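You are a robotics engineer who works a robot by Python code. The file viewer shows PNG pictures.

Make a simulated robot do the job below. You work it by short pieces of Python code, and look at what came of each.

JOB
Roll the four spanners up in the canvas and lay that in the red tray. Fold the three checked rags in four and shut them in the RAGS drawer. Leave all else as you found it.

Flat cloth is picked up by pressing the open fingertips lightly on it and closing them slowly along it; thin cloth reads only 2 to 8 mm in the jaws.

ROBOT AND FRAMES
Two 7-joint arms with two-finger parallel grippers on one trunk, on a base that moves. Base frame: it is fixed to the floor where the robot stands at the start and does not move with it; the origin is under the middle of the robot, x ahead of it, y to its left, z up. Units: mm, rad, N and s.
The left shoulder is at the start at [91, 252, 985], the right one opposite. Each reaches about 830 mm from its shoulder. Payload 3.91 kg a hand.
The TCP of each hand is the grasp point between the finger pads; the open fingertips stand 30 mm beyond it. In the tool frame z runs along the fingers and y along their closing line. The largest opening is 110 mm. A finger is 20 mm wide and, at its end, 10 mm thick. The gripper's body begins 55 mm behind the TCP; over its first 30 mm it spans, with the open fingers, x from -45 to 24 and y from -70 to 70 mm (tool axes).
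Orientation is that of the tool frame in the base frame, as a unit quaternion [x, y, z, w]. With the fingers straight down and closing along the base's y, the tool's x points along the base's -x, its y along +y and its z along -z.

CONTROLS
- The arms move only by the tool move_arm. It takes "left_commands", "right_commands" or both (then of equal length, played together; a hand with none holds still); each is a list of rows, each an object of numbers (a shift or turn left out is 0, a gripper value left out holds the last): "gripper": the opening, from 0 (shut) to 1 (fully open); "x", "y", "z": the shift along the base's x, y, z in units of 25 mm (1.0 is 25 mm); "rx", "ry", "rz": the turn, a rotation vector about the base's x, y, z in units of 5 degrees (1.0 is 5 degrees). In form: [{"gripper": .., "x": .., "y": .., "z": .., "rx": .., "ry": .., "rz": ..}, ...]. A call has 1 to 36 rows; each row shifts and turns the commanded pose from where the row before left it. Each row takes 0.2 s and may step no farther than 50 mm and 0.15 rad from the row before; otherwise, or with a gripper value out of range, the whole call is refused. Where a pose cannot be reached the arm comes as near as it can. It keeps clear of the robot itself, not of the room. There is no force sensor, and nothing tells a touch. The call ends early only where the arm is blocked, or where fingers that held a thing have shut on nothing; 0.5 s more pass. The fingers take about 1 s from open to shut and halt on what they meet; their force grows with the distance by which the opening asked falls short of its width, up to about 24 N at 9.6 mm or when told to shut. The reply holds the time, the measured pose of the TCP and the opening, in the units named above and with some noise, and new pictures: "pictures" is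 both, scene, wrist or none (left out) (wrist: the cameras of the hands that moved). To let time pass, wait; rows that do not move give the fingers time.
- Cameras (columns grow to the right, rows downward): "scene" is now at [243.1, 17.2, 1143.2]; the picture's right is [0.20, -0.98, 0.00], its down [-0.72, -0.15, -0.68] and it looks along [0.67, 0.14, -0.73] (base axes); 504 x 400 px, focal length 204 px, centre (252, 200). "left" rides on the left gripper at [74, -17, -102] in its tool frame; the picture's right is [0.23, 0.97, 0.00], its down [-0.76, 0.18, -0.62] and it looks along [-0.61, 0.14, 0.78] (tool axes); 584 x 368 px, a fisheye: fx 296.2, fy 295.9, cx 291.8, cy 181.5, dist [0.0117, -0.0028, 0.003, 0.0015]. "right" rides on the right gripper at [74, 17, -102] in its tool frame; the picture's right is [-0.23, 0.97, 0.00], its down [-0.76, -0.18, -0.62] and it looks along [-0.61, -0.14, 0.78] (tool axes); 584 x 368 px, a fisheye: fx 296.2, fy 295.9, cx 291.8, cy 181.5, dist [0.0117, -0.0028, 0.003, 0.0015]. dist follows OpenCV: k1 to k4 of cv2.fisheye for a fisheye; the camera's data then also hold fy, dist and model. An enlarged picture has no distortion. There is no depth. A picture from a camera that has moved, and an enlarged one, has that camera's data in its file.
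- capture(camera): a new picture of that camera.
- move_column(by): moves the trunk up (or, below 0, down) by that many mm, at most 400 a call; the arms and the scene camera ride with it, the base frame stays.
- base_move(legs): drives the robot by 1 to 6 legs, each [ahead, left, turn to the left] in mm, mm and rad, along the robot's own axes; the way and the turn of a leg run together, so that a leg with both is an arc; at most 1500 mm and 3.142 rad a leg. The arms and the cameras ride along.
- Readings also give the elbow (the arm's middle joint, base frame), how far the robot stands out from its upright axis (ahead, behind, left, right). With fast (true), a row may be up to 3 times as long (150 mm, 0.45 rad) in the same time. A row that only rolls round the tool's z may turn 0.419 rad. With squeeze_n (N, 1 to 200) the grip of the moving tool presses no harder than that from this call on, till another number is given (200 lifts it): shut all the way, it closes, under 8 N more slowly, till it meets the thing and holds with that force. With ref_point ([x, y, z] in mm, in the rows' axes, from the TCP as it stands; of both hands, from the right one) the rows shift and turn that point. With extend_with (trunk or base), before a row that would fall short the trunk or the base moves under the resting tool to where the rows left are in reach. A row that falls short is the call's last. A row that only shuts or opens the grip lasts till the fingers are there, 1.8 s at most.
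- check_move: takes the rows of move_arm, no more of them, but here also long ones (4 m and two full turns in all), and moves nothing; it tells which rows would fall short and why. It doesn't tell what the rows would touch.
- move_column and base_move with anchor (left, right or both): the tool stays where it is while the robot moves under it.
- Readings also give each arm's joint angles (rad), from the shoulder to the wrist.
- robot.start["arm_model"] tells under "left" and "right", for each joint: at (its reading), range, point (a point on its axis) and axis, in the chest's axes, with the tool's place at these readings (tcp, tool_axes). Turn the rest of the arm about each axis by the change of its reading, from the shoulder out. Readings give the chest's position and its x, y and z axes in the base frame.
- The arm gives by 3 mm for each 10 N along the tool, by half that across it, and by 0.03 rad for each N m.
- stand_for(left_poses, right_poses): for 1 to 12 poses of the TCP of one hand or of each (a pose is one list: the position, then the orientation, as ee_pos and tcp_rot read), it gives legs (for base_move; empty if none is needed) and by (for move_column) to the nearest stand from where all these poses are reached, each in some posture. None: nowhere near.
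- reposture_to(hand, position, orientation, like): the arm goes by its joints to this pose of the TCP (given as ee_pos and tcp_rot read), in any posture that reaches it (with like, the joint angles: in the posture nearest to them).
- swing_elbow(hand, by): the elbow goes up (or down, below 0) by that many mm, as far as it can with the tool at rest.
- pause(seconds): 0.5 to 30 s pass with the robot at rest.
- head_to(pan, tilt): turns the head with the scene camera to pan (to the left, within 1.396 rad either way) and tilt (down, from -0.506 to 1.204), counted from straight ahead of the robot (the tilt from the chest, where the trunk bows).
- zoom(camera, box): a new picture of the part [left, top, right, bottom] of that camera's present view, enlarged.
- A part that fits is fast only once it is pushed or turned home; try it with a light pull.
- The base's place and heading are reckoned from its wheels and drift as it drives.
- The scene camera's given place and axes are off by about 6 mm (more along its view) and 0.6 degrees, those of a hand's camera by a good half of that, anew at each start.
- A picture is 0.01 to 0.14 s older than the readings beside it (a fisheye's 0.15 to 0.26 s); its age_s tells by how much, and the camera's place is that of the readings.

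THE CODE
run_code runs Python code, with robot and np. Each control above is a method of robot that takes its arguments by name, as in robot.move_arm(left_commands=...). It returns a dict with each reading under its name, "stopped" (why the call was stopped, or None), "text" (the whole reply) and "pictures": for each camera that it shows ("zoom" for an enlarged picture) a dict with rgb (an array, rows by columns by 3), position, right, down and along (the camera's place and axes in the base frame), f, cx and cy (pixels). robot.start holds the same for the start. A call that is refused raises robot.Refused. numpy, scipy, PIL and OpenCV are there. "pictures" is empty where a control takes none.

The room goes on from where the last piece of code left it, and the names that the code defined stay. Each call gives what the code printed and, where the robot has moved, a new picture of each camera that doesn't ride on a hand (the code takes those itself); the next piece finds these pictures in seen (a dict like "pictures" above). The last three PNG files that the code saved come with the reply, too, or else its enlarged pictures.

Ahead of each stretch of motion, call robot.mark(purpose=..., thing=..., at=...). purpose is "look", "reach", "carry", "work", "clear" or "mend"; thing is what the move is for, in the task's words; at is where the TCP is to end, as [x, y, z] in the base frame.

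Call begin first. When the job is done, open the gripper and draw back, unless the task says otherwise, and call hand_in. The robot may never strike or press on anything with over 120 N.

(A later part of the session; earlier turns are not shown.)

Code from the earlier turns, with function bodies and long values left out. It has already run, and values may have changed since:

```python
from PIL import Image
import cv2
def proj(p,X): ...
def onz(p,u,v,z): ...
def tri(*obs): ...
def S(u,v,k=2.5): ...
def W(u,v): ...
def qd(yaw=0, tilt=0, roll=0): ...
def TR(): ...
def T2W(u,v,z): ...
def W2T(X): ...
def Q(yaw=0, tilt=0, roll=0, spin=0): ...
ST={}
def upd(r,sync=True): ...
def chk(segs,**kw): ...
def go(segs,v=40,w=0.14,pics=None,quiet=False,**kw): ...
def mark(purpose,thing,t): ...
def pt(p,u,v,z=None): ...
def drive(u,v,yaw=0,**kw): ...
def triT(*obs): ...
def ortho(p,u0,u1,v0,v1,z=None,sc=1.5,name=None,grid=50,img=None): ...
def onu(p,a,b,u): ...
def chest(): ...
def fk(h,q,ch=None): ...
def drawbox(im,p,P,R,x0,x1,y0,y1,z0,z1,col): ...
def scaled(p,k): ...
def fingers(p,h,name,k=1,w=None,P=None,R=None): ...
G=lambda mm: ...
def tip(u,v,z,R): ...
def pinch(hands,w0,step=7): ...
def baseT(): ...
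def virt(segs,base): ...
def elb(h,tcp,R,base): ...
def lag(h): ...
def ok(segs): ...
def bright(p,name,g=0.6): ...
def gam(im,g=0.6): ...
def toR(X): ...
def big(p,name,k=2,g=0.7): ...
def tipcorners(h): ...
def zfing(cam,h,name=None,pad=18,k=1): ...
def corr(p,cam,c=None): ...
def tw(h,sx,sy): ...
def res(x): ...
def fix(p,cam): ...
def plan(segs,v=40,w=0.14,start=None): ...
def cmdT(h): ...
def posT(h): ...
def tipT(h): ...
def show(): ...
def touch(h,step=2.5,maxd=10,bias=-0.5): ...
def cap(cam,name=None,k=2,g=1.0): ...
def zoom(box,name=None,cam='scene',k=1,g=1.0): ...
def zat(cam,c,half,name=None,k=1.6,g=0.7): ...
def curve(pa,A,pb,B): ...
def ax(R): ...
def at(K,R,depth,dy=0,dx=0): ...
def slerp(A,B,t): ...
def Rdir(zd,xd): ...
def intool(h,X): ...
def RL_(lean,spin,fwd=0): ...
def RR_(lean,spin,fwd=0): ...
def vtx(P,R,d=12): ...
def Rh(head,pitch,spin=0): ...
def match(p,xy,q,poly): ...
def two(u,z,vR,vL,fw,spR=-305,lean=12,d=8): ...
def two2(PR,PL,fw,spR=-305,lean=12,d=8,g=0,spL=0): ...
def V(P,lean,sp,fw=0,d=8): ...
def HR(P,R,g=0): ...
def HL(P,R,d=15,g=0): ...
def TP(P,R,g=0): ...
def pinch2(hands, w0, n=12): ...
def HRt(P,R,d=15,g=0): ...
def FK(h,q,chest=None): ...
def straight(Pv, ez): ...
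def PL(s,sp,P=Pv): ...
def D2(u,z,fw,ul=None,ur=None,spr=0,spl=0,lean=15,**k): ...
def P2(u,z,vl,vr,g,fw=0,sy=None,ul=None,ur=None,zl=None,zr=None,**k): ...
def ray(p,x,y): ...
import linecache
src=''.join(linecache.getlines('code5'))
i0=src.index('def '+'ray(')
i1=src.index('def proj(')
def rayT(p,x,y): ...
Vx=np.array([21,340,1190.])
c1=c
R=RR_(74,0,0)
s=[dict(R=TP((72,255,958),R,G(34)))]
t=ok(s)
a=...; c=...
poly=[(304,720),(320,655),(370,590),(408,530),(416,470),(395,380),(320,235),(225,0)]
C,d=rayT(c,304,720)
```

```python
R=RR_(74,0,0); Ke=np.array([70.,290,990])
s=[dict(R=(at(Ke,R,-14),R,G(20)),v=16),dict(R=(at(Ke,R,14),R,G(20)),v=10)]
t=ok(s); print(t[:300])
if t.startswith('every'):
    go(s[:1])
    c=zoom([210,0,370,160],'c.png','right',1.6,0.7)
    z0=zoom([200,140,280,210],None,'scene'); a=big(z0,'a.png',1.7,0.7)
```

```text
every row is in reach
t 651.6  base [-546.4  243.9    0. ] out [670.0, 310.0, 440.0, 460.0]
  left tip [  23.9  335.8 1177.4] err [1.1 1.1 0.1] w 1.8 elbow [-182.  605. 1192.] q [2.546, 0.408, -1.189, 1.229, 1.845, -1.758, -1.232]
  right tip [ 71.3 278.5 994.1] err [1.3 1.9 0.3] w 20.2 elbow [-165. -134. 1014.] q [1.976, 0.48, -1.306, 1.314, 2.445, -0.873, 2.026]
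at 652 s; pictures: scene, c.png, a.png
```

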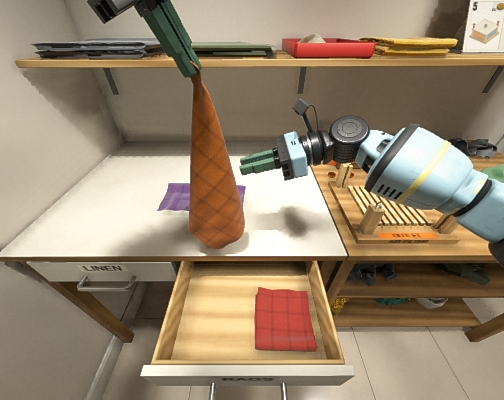

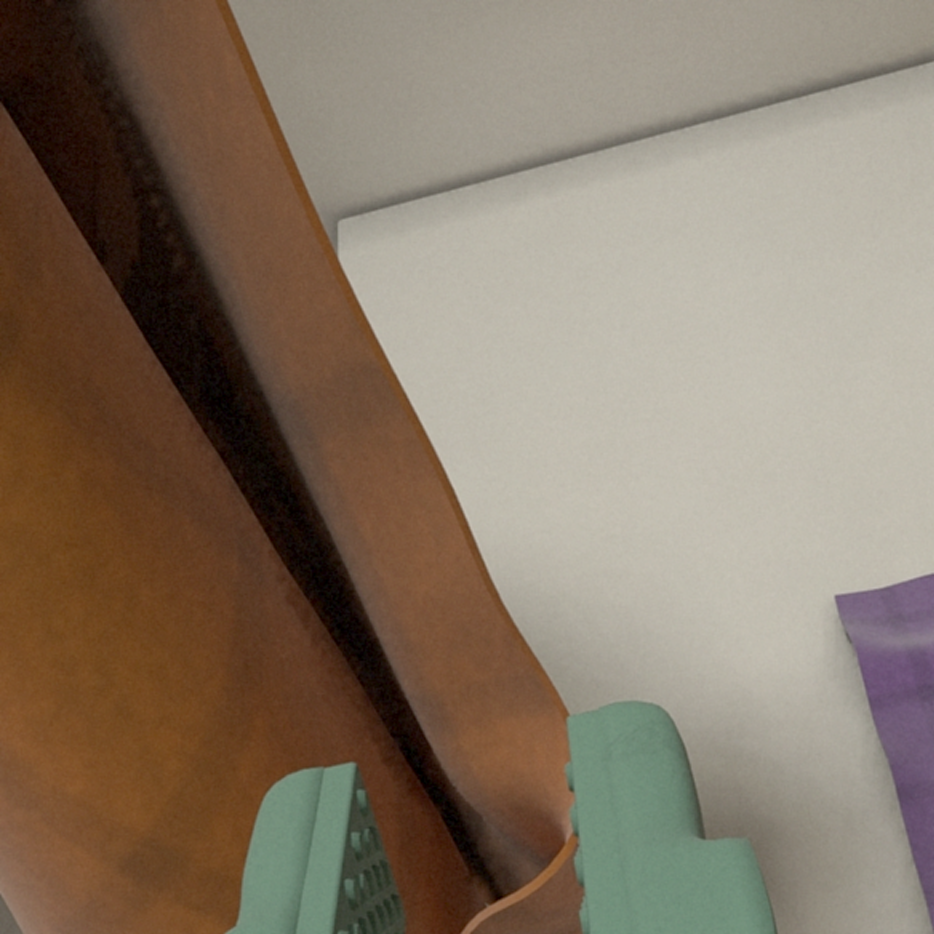

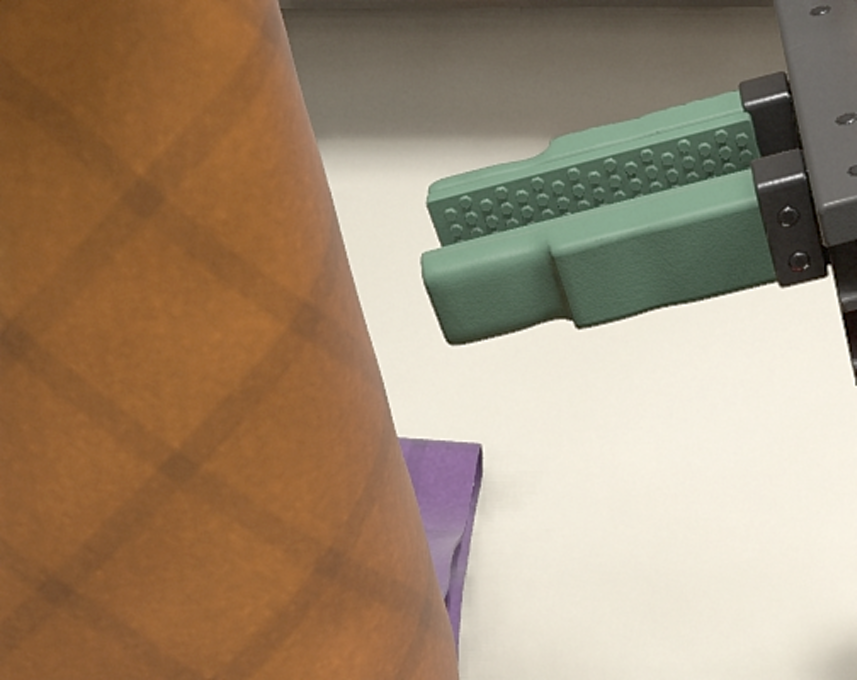

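```python
robot.pause(seconds=6)
ims=[];CS=[];AS=[]
for i in range(4):
    robot.pause(seconds=0.5)
    cc=zoom([210,20,370,180],None,'right'); aa=zoom([200,140,280,210],None,'scene'); CS.append(cc); AS.append(aa)
    ims.append(np.vstack([cv2.resize(gam(cc['rgb'],0.7),(400,400)),cv2.resize(gam(aa['rgb'],0.7),(400,317))]))
Image.fromarray(np.hstack(ims)).save('m.png')
```

```text
at 660 s; pictures: scene, m.png
```

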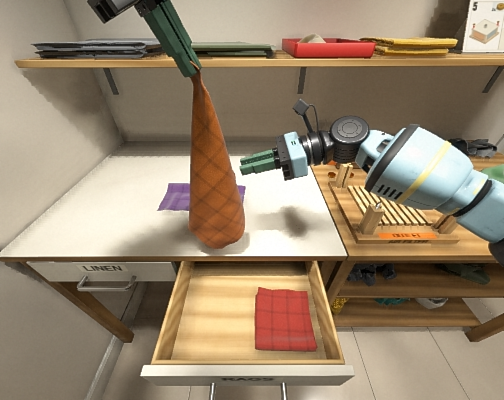

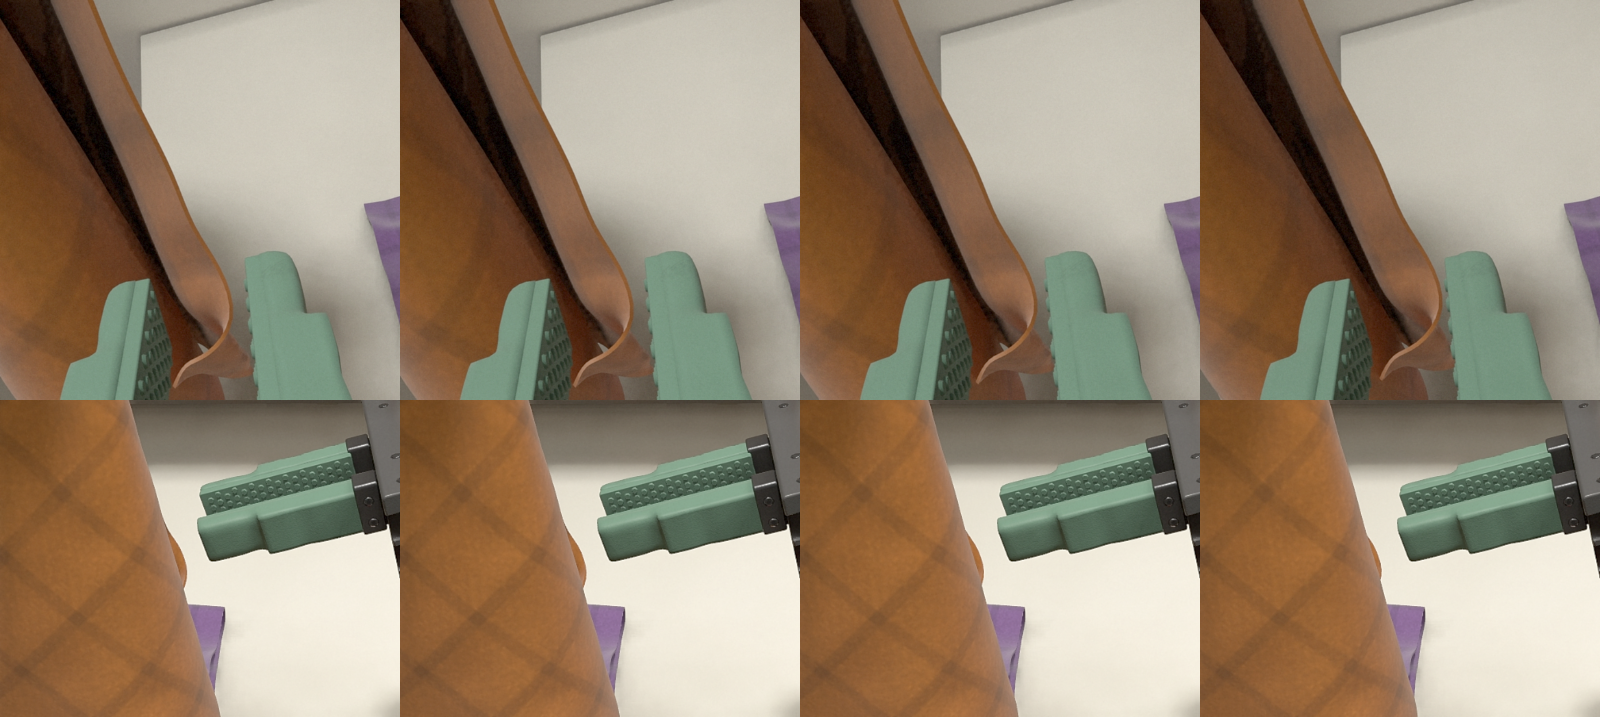

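```python
c=big(CS[-2],'c.png',1.6,0.7); a=big(AS[-2],'a.png',1.7,0.7)
```

```text
at 660 s; pictures: c.png, a.png
```

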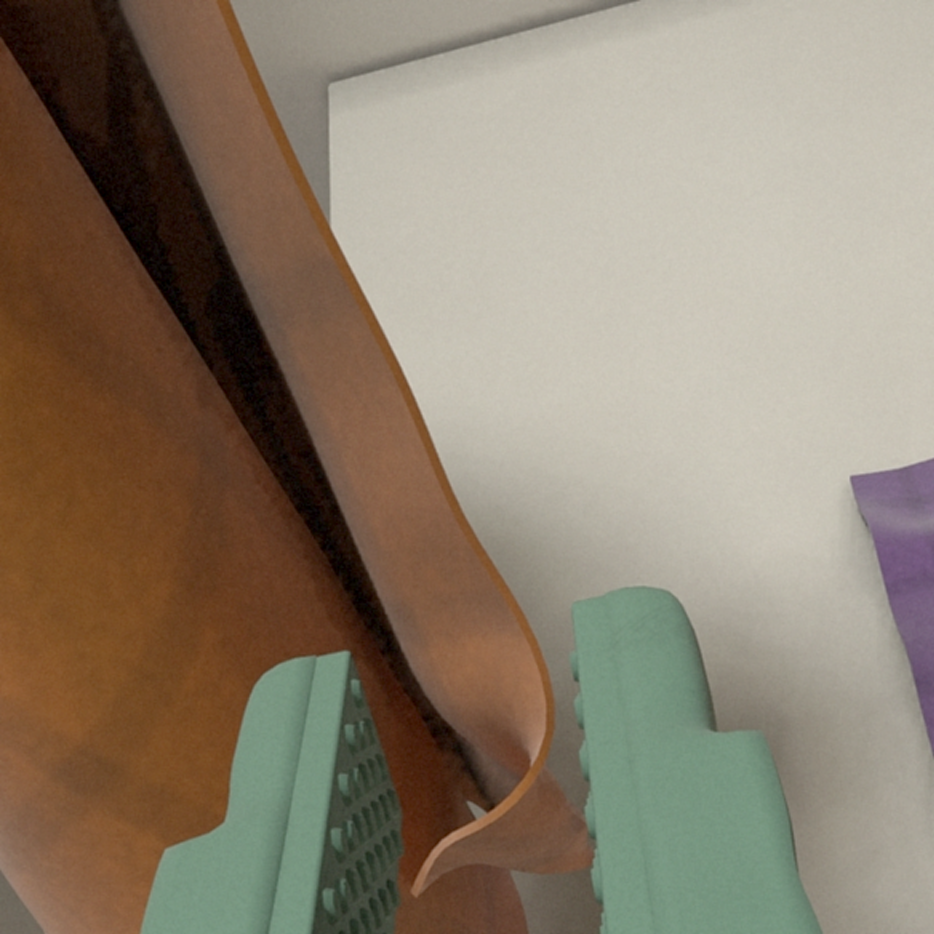

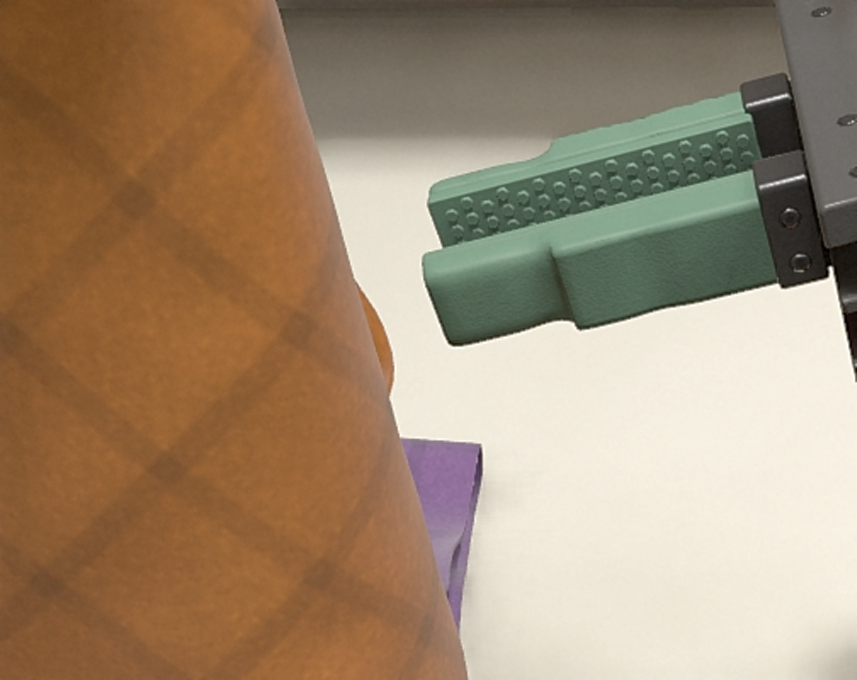

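```python
poly=[(415,893),(440,845),(500,810),(540,765),(550,700),(520,610),(455,510),(390,360),(228,0)]
for xy in [(391,392),(394,360),(383,320),(360,285)]:
    print(xy,match(a,xy,c,poly))
```

```text
(391, 392) (np.float64(0.0), array([ 63.9, 289.4, 965.1]), array([467., 829.]))
(394, 360) (np.float64(0.1), array([ 70.1, 288.8, 969.7]), array([510., 799.]))
(383, 320) (np.float64(0.1), array([ 75.8, 291.3, 976.9]), array([545., 732.]))
(360, 285) (np.float64(0.1), array([ 76.5, 296.1, 985.8]), array([532., 646.]))
at 660 s; pictures: none, as the robot has not moved
```

```python
Ke=np.array([74.,294,987])
go([dict(R=(at(Ke,R,-8),R,G(20)),n=1),dict(R=(at(Ke,R,15),R,G(20)),n=3)])
c=zoom([210,20,370,180],'c.png','right',1.6,0.7)
```

```text
t 661.0  base [-546.4  243.9    0. ] out [680.0, 310.0, 440.0, 430.0]
  left tip [  23.9  335.4 1177.7] err [1.2 0.7 0.4] w 1.8 elbow [-182.  605. 1192.] q [2.548, 0.408, -1.189, 1.229, 1.845, -1.758, -1.232]
  right tip [ 75.1 310.3 983.3] err [1.  1.9 0.5] w 20.2 elbow [-157. -109. 1008.] q [1.963, 0.4, -1.312, 1.264, 2.417, -0.841, 2.026]
at 662 s; pictures: scene, c.png
```

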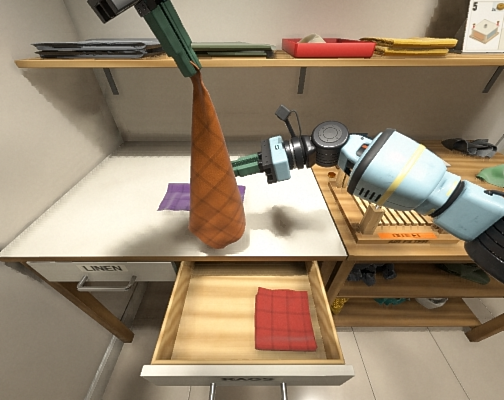

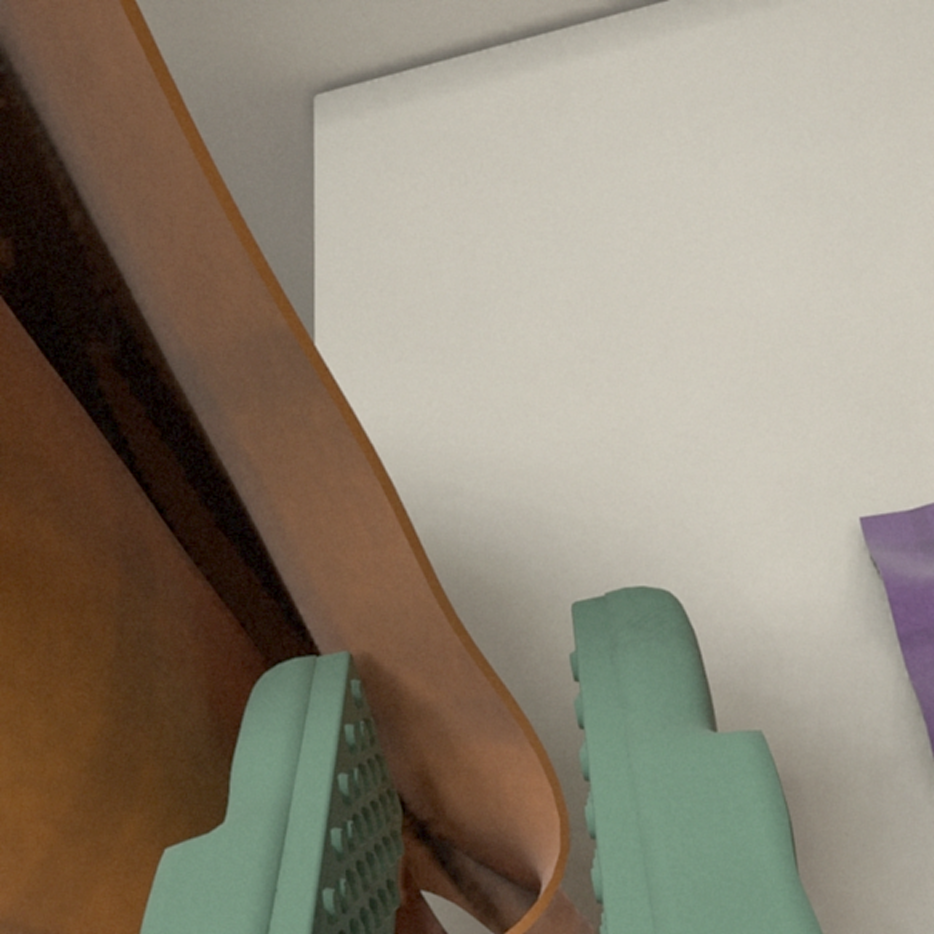

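```python
go([dict(R=(None,None,0))],quiet=True); print(ST['right_gripper_width'])
if ST['right_gripper_width']>0.8:
    L0=np.array([20,340,1190.]); R0=Ke.copy(); L1=np.array([-22,278,1100.])
    d0=(R0-L0); r0=np.hypot(d0[1],d0[2]); a0=np.degrees(np.arctan2(-d0[1],-d0[2]))
    segs=[]
    for s_ in (0.2,0.4,0.6,0.8,1.0):
        L=L0+(L1-L0)*s_; L[2]=1190-90*s_*s_
        ang=np.radians(a0+(90-a0)*s_); r=r0+(212-r0)*s_
        Rv=L+np.array([d0[0]*(1-s_),-r*np.sin(ang),-r*np.cos(ang)])
        segs.append(dict(L=HL(L,RL_(22-7*s_,215+78*min(1,s_*1.5),12),14),R=HRt(Rv,RR_(74+(8-74)*s_,0,10*s_),15)))
    t=ok(segs); print(t[:400])
    if t.startswith('every'):
        mark('work','orange rag: spread it between the hands',vtx(Rv,RR_(8,0,10),15))
        go(segs,v=30,w=0.14)
        robot.pause(seconds=0.8)
        a=zoom([170,60,370,290],'a.png','scene',1.9,0.8)
        c=cap('right','c.png',1.5,0.7)
```

```text
1.8
every row is in reach
t 665.8  base [-546.4  243.9    0. ] out [590.0, 310.0, 410.0, 510.0]
  left tip [ -19.   273.3 1086.6] err [ 0.3 -0.8 -0.2] w 1.8 elbow [-159.  586. 1149.] q [2.389, 0.353, -1.182, 1.553, 1.7, -1.721, -2.299]
  right tip [ -17.8   70.  1086.4] err [1.7 1.9 1.1] w 1.8 elbow [-240. -195. 1206.] q [2.716, 0.695, -1.642, 1.649, 1.977, -1.616, 2.552]
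at 668 s; pictures: scene, a.png, c.png
```

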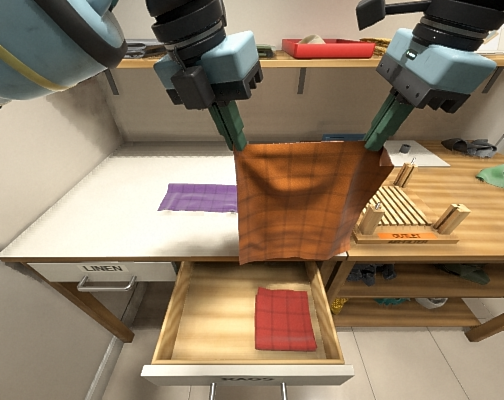

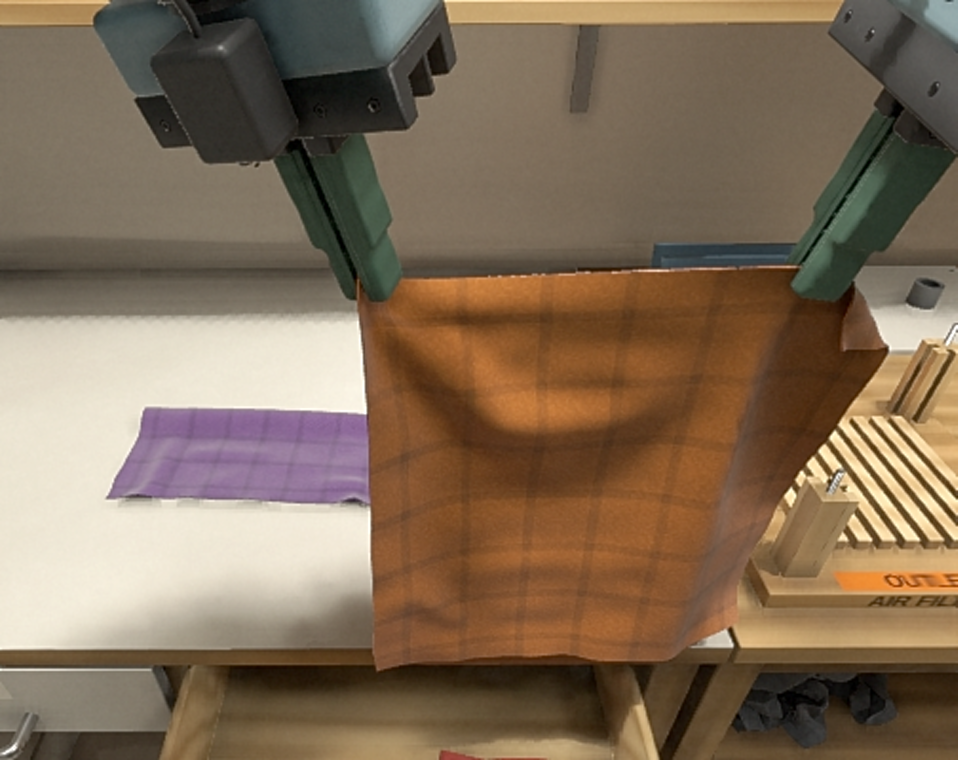

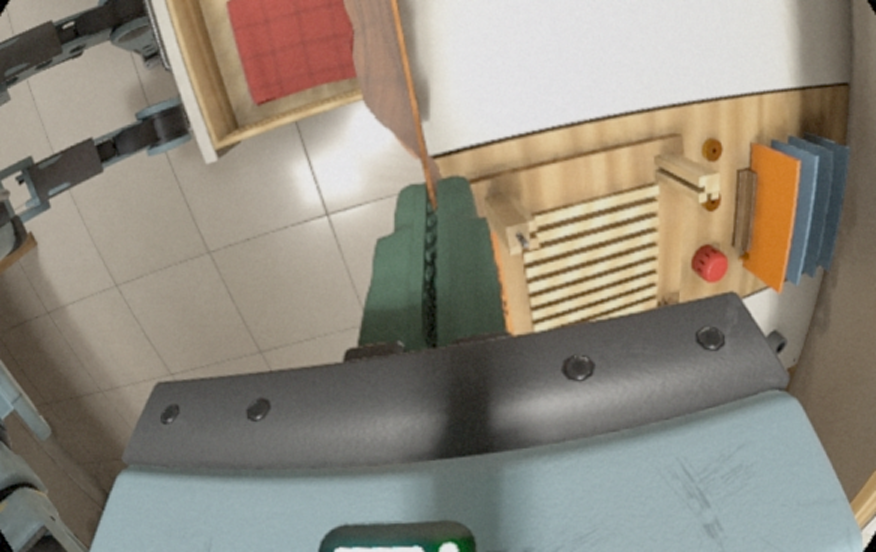

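```python
vl,vr=281,69
def D3(u,z,fw,spl=290,spr=-4,zl=None,ul=None,fl=None,**k):
    return dict(L=HL((u if ul is None else ul,vl,z if zl is None else zl),RL_(15,spl,fw if fl is None else fl),14),R=HRt((u,vr,z),RR_(8,spr,fw),15),**k)
s=[D3(-24,1070,10),D3(-22,1018,10),D3(50,985,10,spl=285),D3(150,905,12,spl=278,fl=18),D3(195,835,15,spl=275,zl=850,ul=192,fl=24,v=18),D3(207,802,17,spl=275,zl=830,ul=202,fl=27,v=12)]
t=ok(s); print(t[:400])
if t.startswith('every'):
    mark('work','orange rag: lay it out to free its bent corner',vtx((207,vr,802),RR_(8,-4,17),15))
    go(s,v=26)
    z0=zoom([200,130,380,290],None,'scene'); a=big(z0,'a.png',1.9,0.8)
    c=cap('right','c.png',1.5,0.7)
```

```text
every row is in reach
t 673.5  base [-546.4  243.9    0. ] out [790.0, 310.0, 340.0, 380.0]
  left tip [208.6 276.4 818.1] err [ 0.6 -0.8  0.1] w 1.8 elbow [-138.  515. 1012.] q [1.991, 0.14, -1.421, 0.864, 1.279, -1.047, -2.557]
  right tip [211.7  74.3 788.7] err [0.4 3.  0.9] w 1.8 elbow [-142.  -64. 1036.] q [2.091, 0.264, -1.73, 0.712, 1.681, -1.093, 1.915]
at 674 s; pictures: scene, a.png, c.png
```

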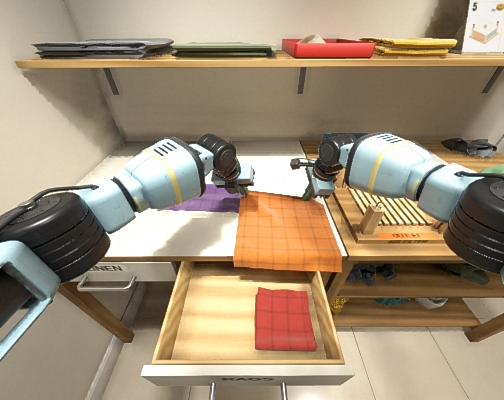

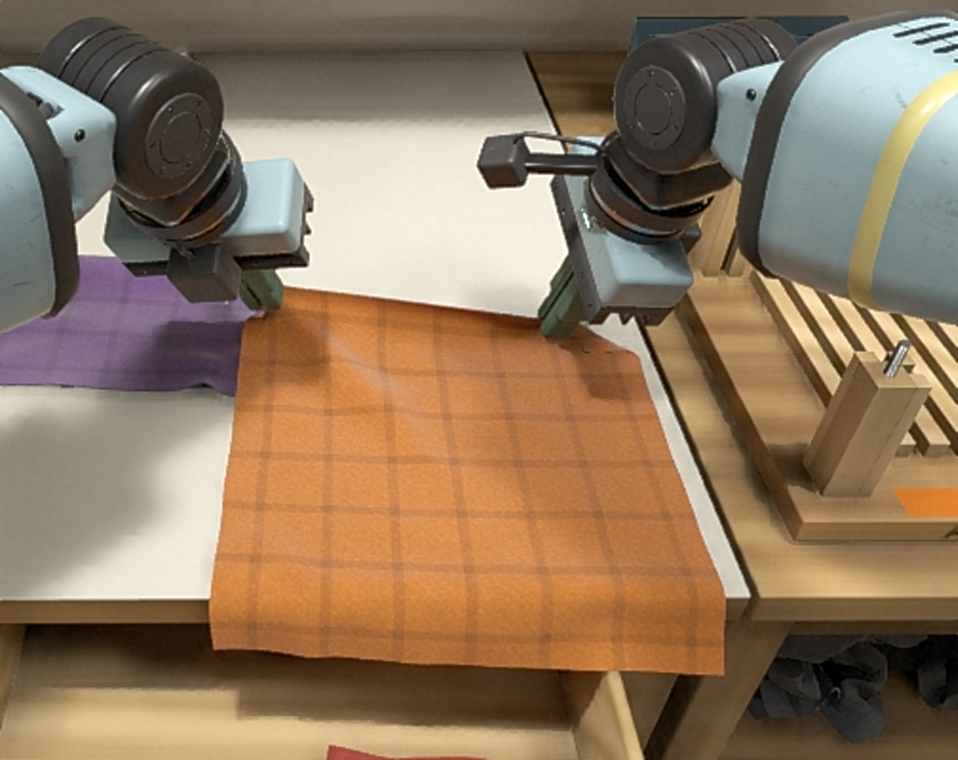

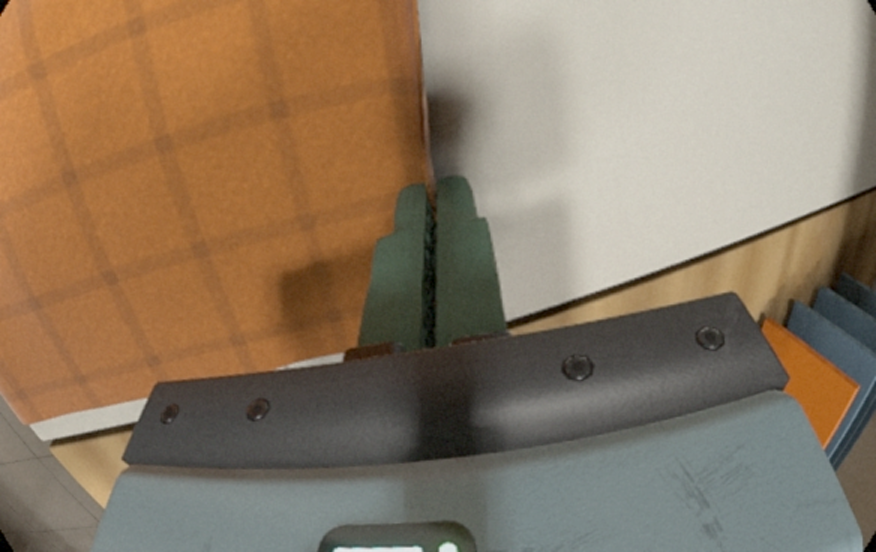

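```python
s=[dict(R=(None,None,G(18))),dict(R=TP((226,70,796),RR_(7,-2,20),G(18)),v=10),dict(R=TP((205,48,835),RR_(-3,35,22),G(30)),v=22)]
t=ok(s); print(t[:400])
if t.startswith('every'):
    go(s)
    z0=zoom([295,175,355,225],None,'scene'); a=big(z0,'a.png',1.9,0.7)
    c=zoom([190,50,400,240],'c.png','right',1.6,0.7)
```

```text
every row is in reach
t 675.8  base [-546.4  243.9    0. ] out [780.0, 310.0, 340.0, 410.0]
  left tip [208.4 277.7 818.5] err [0.4 0.5 0.6] w 1.8 elbow [-138.  515. 1013.] q [1.993, 0.141, -1.422, 0.866, 1.279, -1.049, -2.553]
  right tip [205.9  49.1 836. ] err [1.  1.1 1. ] w 29.6 elbow [-148.  -87. 1084.] q [2.255, 0.328, -1.909, 0.963, 1.553, -1.112, 2.875]
at 676 s; pictures: scene, a.png, c.png
```

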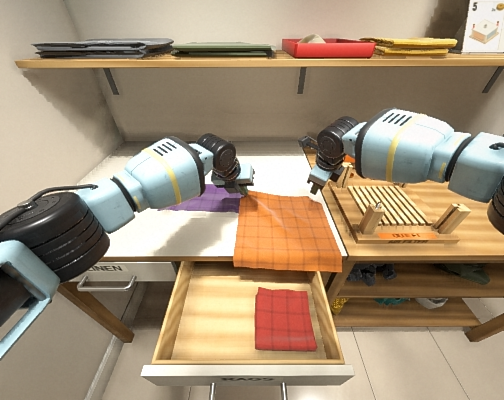

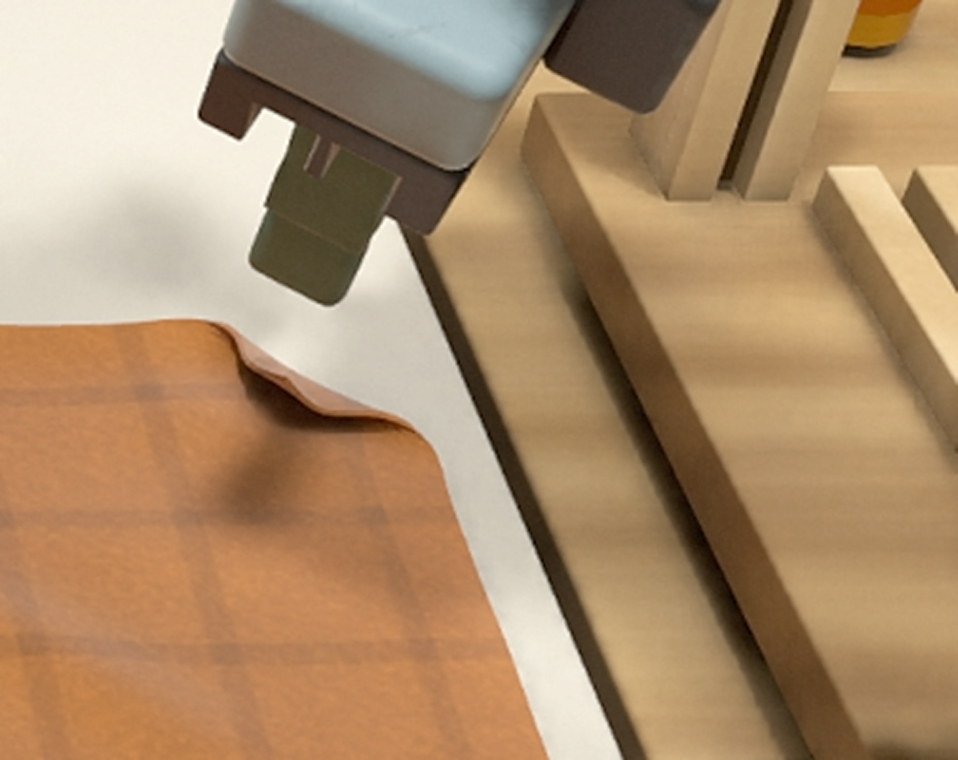

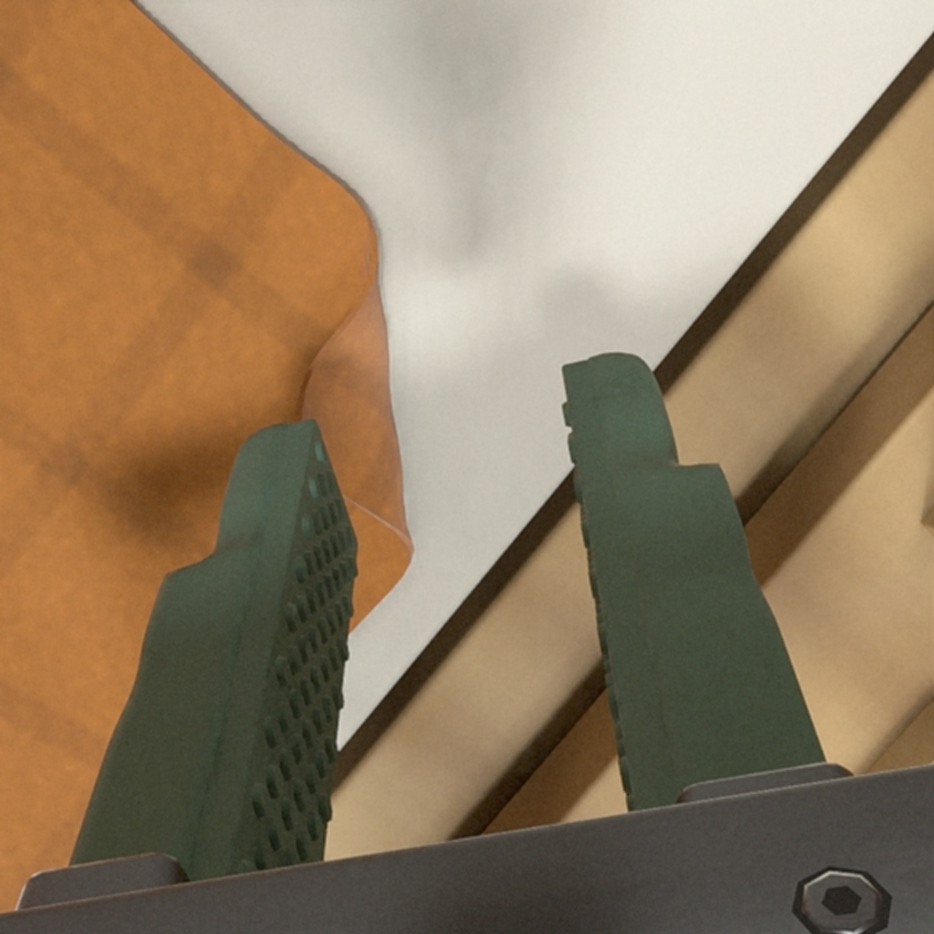

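```python
poly=[(372,215),(378,260),(372,290),(315,355),(301,420),(298,470),(350,503),(405,535),(412,555)]
for xy in [(215,322),(235,340),(250,365),(285,385),(325,413),(370,418),(410,425),(430,440)]:
    print(xy,match(a,xy,c,poly))
print(pt(c,370,210,781),pt(c,410,570,781),pt(c,392,400,783))
print(intool('right',(195,50,797)))
```

```text
(215, 322) (np.float64(0.7), array([227.6,  65.2, 786.5]), array([372., 215.]))
(235, 340) (np.float64(0.0), array([225.5,  61.2, 783. ]), array([375., 238.]))
(250, 365) (np.float64(0.0), array([223.4,  57.3, 777.4]), array([378., 260.]))
(285, 385) (np.float64(0.0), array([198.9,  57.7, 792.2]), array([306., 397.]))
(325, 413) (np.float64(0.0), array([188.8,  51.5, 793. ]), array([301., 472.]))
(370, 418) (np.float64(0.0), array([188.9,  41.6, 791.4]), array([347., 501.]))
(410, 425) (np.float64(0.1), array([189.2,  32.4, 789.1]), array([388., 525.]))
(430, 440) (np.float64(0.1), array([188.9,  27.5, 785. ]), array([402., 533.]))
[228.4  64.  781. ] [183.8  20.5 781. ] [206.5  43.  783. ]
[-12.2 -21.7  32. ]
at 676 s; pictures: none, as the robot has not moved
```

```python
for hd in (-35,-30,-25):
    Rt_=Rh(hd,66,-90)
    s=[dict(R=TP((186,54,812),Rt_,G(22)),v=16),dict(R=TP((189,51.5,791),Rt_,G(22)),v=9),dict(R=TP((206,42,791),Rt_,G(22)),v=6)]
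    t=ok(s); print(hd,t[:200])
    if t.startswith('every'): break
print(ax(Rt_).round(2))
if t.startswith('every'):
    mark('reach','orange rag: tip of the bent corner',tip(206,42,788,Rt_))
    go(s[:2])
    print(lag('right'))
    c=zoom([210,60,380,230],'c.png','right',1.6,0.7)
    z0=zoom([295,175,355,225],None,'scene'); a=big(z0,'a.png',1.6,0.7)
```

```text
-35 every row is in reach
[[ 0.57  0.82  0.  ]
 [ 0.75 -0.52  0.41]
 [ 0.33 -0.23 -0.91]]
t 677.2  base [-546.4  243.9    0. ] out [780.0, 310.0, 340.0, 380.0]
  left tip [208.5 277.7 818.4] err [0.5 0.5 0.5] w 1.8 elbow [-138.  515. 1013.] q [1.993, 0.141, -1.422, 0.866, 1.279, -1.049, -2.553]
  right tip [189.8  53.3 792.4] err [0.8 1.6 1.4] w 21.6 elbow [-141.  -57. 1067.] q [2.208, 0.236, -1.99, 0.946, 1.443, -1.183, 2.972]
1.393636270722027
at 677 s; pictures: scene, c.png, a.png
```

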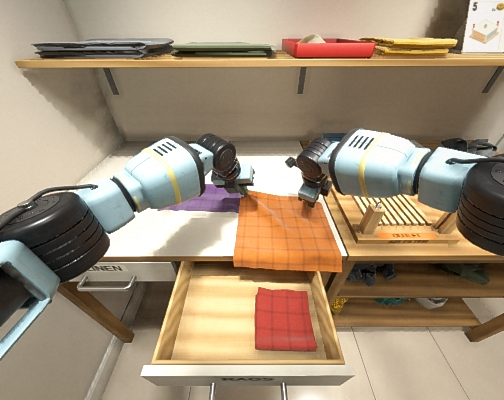

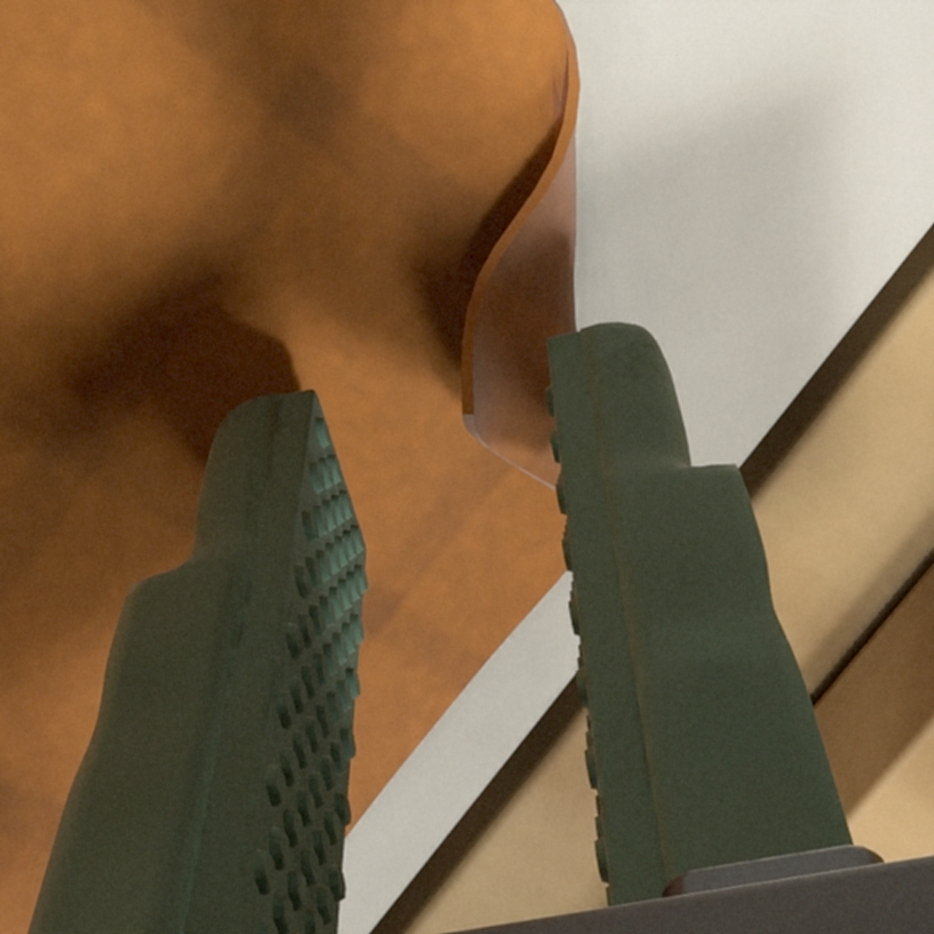

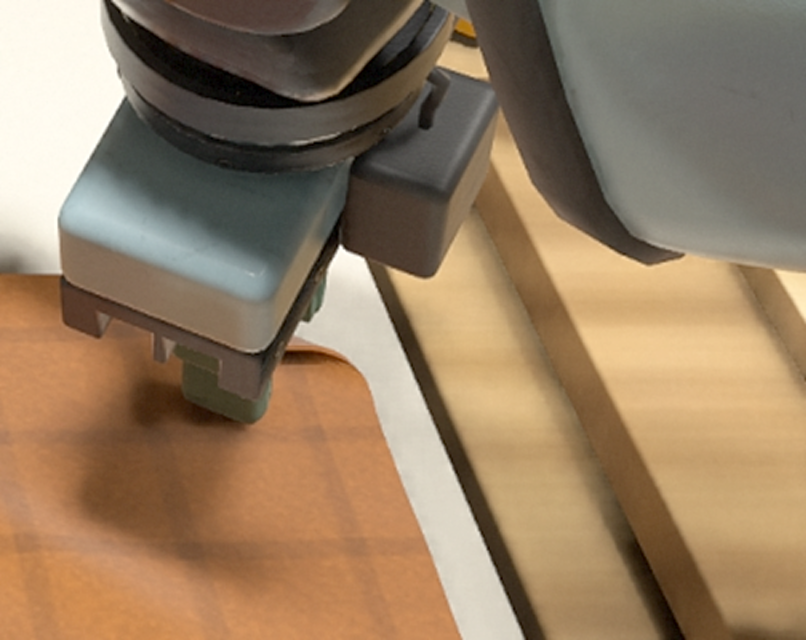

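```python
go([dict(R=TP((205,41.5,789.5),Rt_,G(22)),v=6)])
c=zoom([210,60,380,230],'c.png','right',1.6,0.7)
```

```text
t 678.4  base [-546.4  243.9    0. ] out [780.0, 310.0, 340.0, 370.0]
  left tip [208.5 277.7 818.4] err [0.5 0.5 0.5] w 1.8 elbow [-138.  515. 1013.] q [1.993, 0.141, -1.422, 0.866, 1.279, -1.049, -2.553]
  right tip [206.   43.2 790.7] err [1.  1.5 1.3] w 21.6 elbow [-139.  -45. 1057.] q [2.176, 0.201, -1.967, 0.813, 1.461, -1.176, 2.876]
at 679 s; pictures: scene, c.png
```

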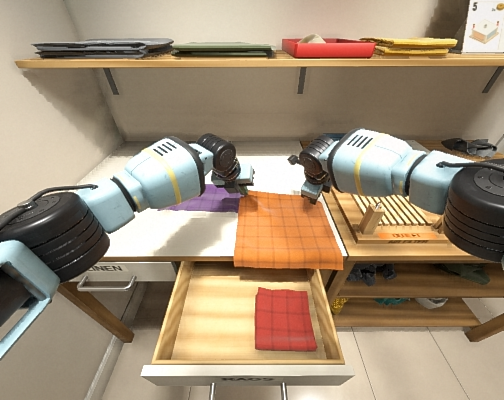

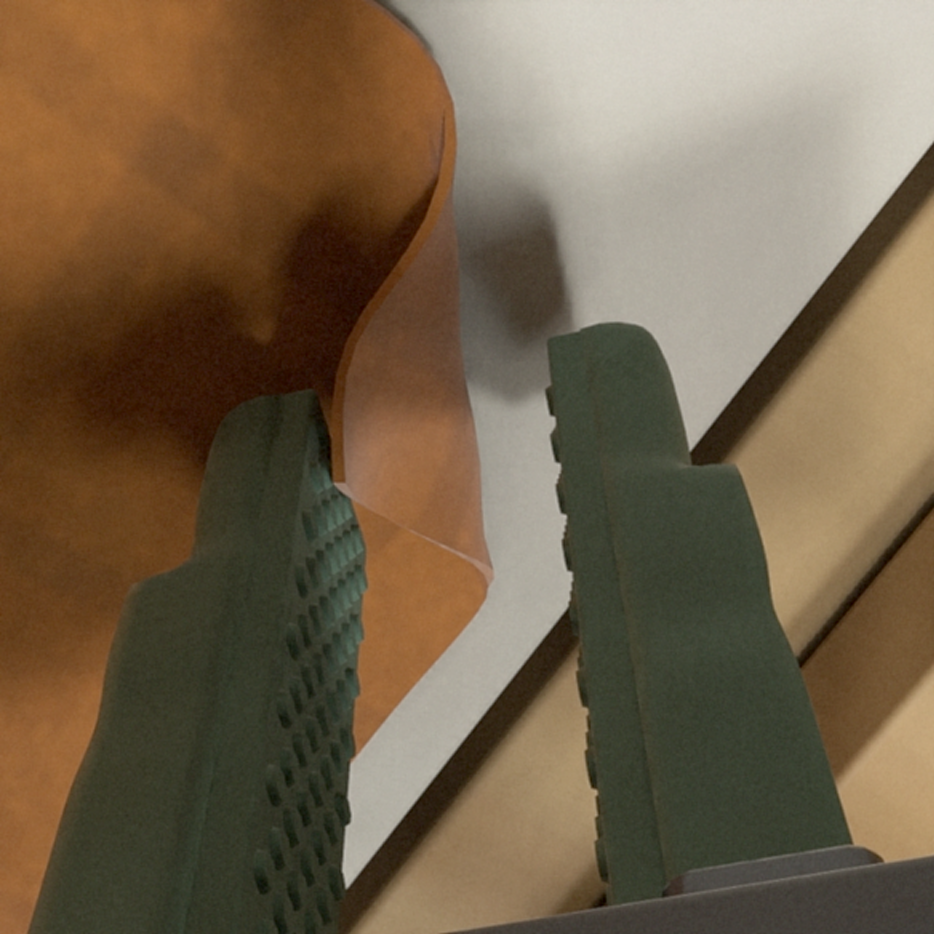

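```python
C,d=rayT(c,338,483); A_=ax(Rt_); T0=tipT('right')
tt=((T0-10.3*A_[1]-C)@A_[1])/(d@A_[1]); Tb=C+d*tt; print('tab tip',Tb.round(1),intool('right',Tb))
print('crease',pt(c,455,120,785),pt(c,470,380,784),pt(c,492,575,784))
for hd in (-40,-35,-30,-25,-20,-15):
    R2=Rh(hd,42,-90); f=ax(R2)[2]; n=np.array([np.cos(np.radians(hd)),np.sin(np.radians(hd)),0])
    s=[dict(R=TP(tuple(T0-n*10+[0,0,5]),Rh(hd,55,-90),G(18))),dict(R=TP((Tb[0]-6*n[0],Tb[1]-6*n[1],795),R2,G(16))),dict(R=TP((Tb[0]+16*n[0],Tb[1]+16*n[1],793),R2,G(16)))]
    print(hd,ok(s)[:160])
```

```text
tab tip [197.5  53.6 794.5] [  3.7 -10.3  -8.6]
crease [230.8  61.1 785. ] [212.4  42.2 784. ] [196.3  24.4 784. ]
-40 every row is in reach
-35 every row is in reach
-30 every row is in reach
-25 every row is in reach
-20 every row is in reach
-15 every row is in reach
at 679 s; pictures: scene
```

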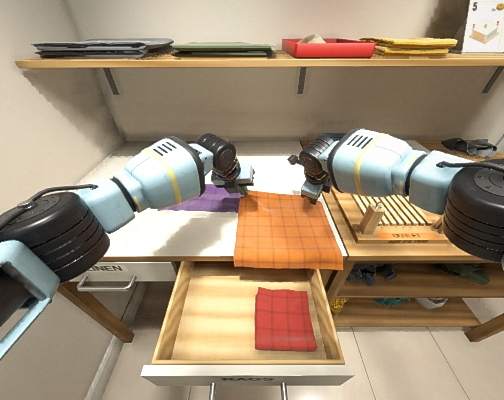

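```python
hd=-37; R2=Rh(hd,42,-90); n=np.array([np.cos(np.radians(hd)),np.sin(np.radians(hd)),0])
C0=np.array([195.,53.2,792.6])
s=[dict(R=TP(tuple(C0+[1,-3,2]),Rh(-36,54,-90),G(19)),v=8),dict(R=TP(tuple(C0),R2,G(16)),v=8)]
t=ok(s+[dict(R=TP(tuple(C0+17*n),R2,G(16)))]); print(t[:200])
if t.startswith('every'):
    go(s,w=0.1)
    c0=zoom([210,60,380,230],'c0.png','right',1.3,0.7)
    if lag('right')<2.2:
        go([dict(R=TP(tuple(C0+18*n),R2,G(16)),v=5)])
        c=zoom([210,60,380,230],'c.png','right',1.6,0.7)
```

```text
every row is in reach
t 682.7  base [-546.4  243.9    0. ] out [780.0, 310.0, 340.0, 310.0]
  left tip [208.3 277.8 818.5] err [0.3 0.6 0.6] w 1.8 elbow [-138.  515. 1013.] q [1.993, 0.14, -1.422, 0.864, 1.279, -1.049, -2.553]
  right tip [195.1  54.7 795.1] err [0.1 1.5 2.5] w 15.1 elbow [-205.   21.  855.] q [1.408, -0.037, -0.482, 1.169, -0.384, -1.515, 2.581]
at 683 s; pictures: scene, c0.png
```

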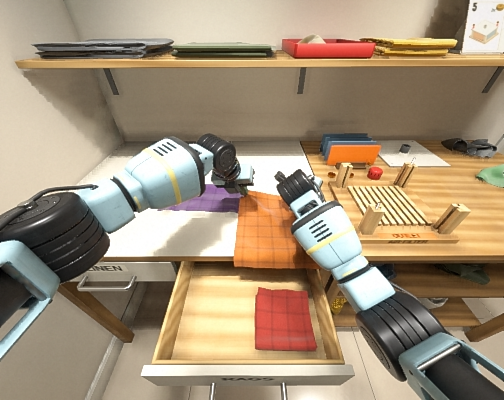

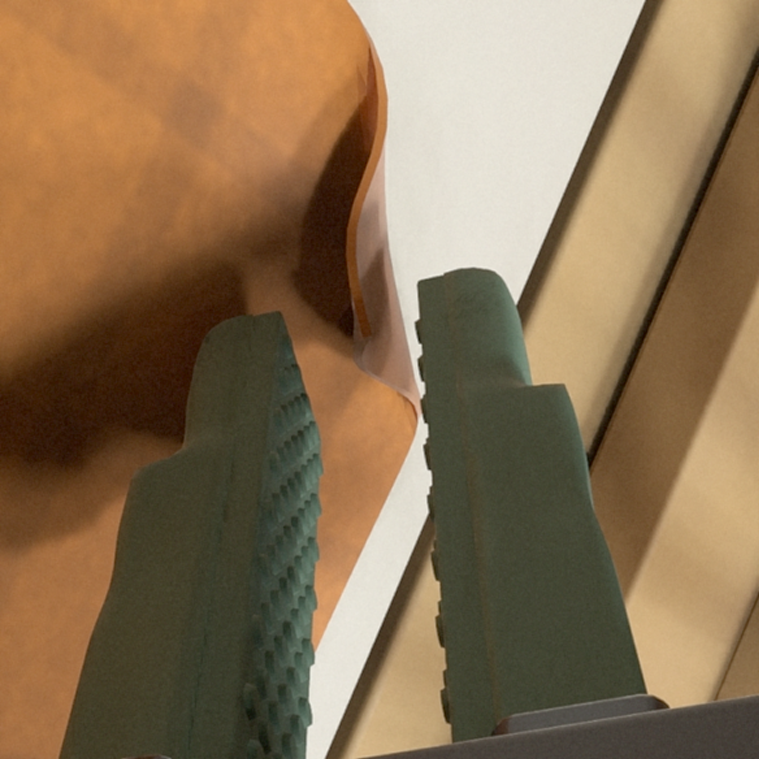

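```python
C1=C0+[0,0,2.6]
go([dict(R=TP(tuple(C1),R2,G(16)),n=1),dict(R=TP(tuple(C1+18*n),R2,G(16)),v=5)])
c=zoom([210,60,380,230],'c.png','right',1.6,0.7)
```

```text
t 684.1  base [-546.4  243.9    0. ] out [780.0, 310.0, 340.0, 310.0]
  left tip [208.6 277.8 818.4] err [0.6 0.6 0.5] w 1.8 elbow [-138.  515. 1013.] q [1.993, 0.141, -1.422, 0.864, 1.279, -1.049, -2.553]
  right tip [209.8  44.1 796. ] err [0.5 1.6 0.9] w 15.6 elbow [-197.   19.  866.] q [1.449, -0.033, -0.463, 1.094, -0.37, -1.471, 2.571]
at 684 s; pictures: scene, c.png
```

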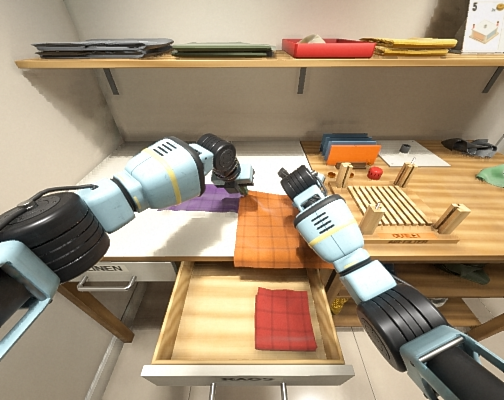

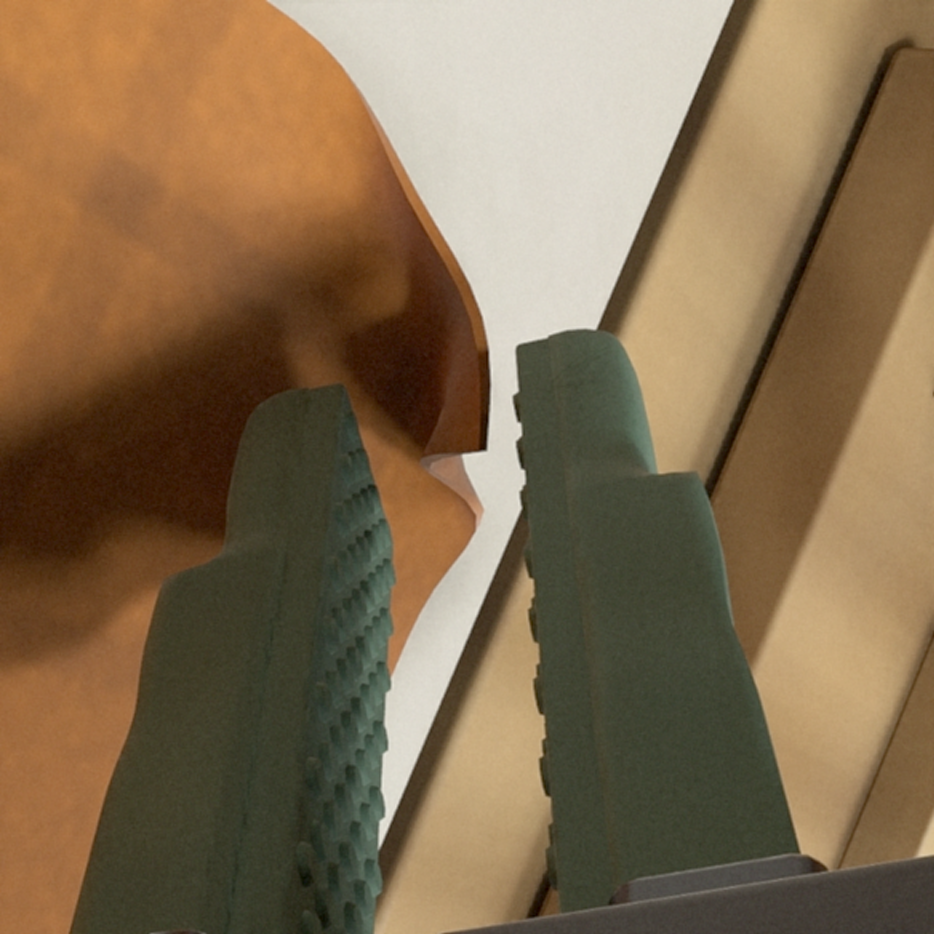

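```python
A_=ax(R2); T0=tipT('right')
def inplane(p,xy,axis,val):
    C,d=rayT(p,*xy); tt=((T0+val*A_[axis]-C)@A_[axis])/(d@A_[axis]); return C+d*tt
for x in (-4,0,4):
    X=inplane(c,(487,450),0,x); print(x,X.round(1),intool('right',X))
print('base pts',pt(c,350,85,783),pt(c,481,520,784),pt(c,400,660,781))
z0=zoom([290,170,350,220],None,'scene'); a=big(z0,'a.png',1.6,0.7)
b=cap('left','b.png',1.6,0.7)
```

```text
-4 [213.2  36.6 794.5] [-4.   3.7  6.3]
0 [211.8  42.6 799.8] [-0.   4.4 -0.7]
4 [210.4  48.7 805. ] [ 4.   5.1 -7.7]
base pts [238.4  63.  783. ] [208.5  20.5 784. ] [189.6  20.7 781. ]
at 684 s; pictures: a.png, b.png
```

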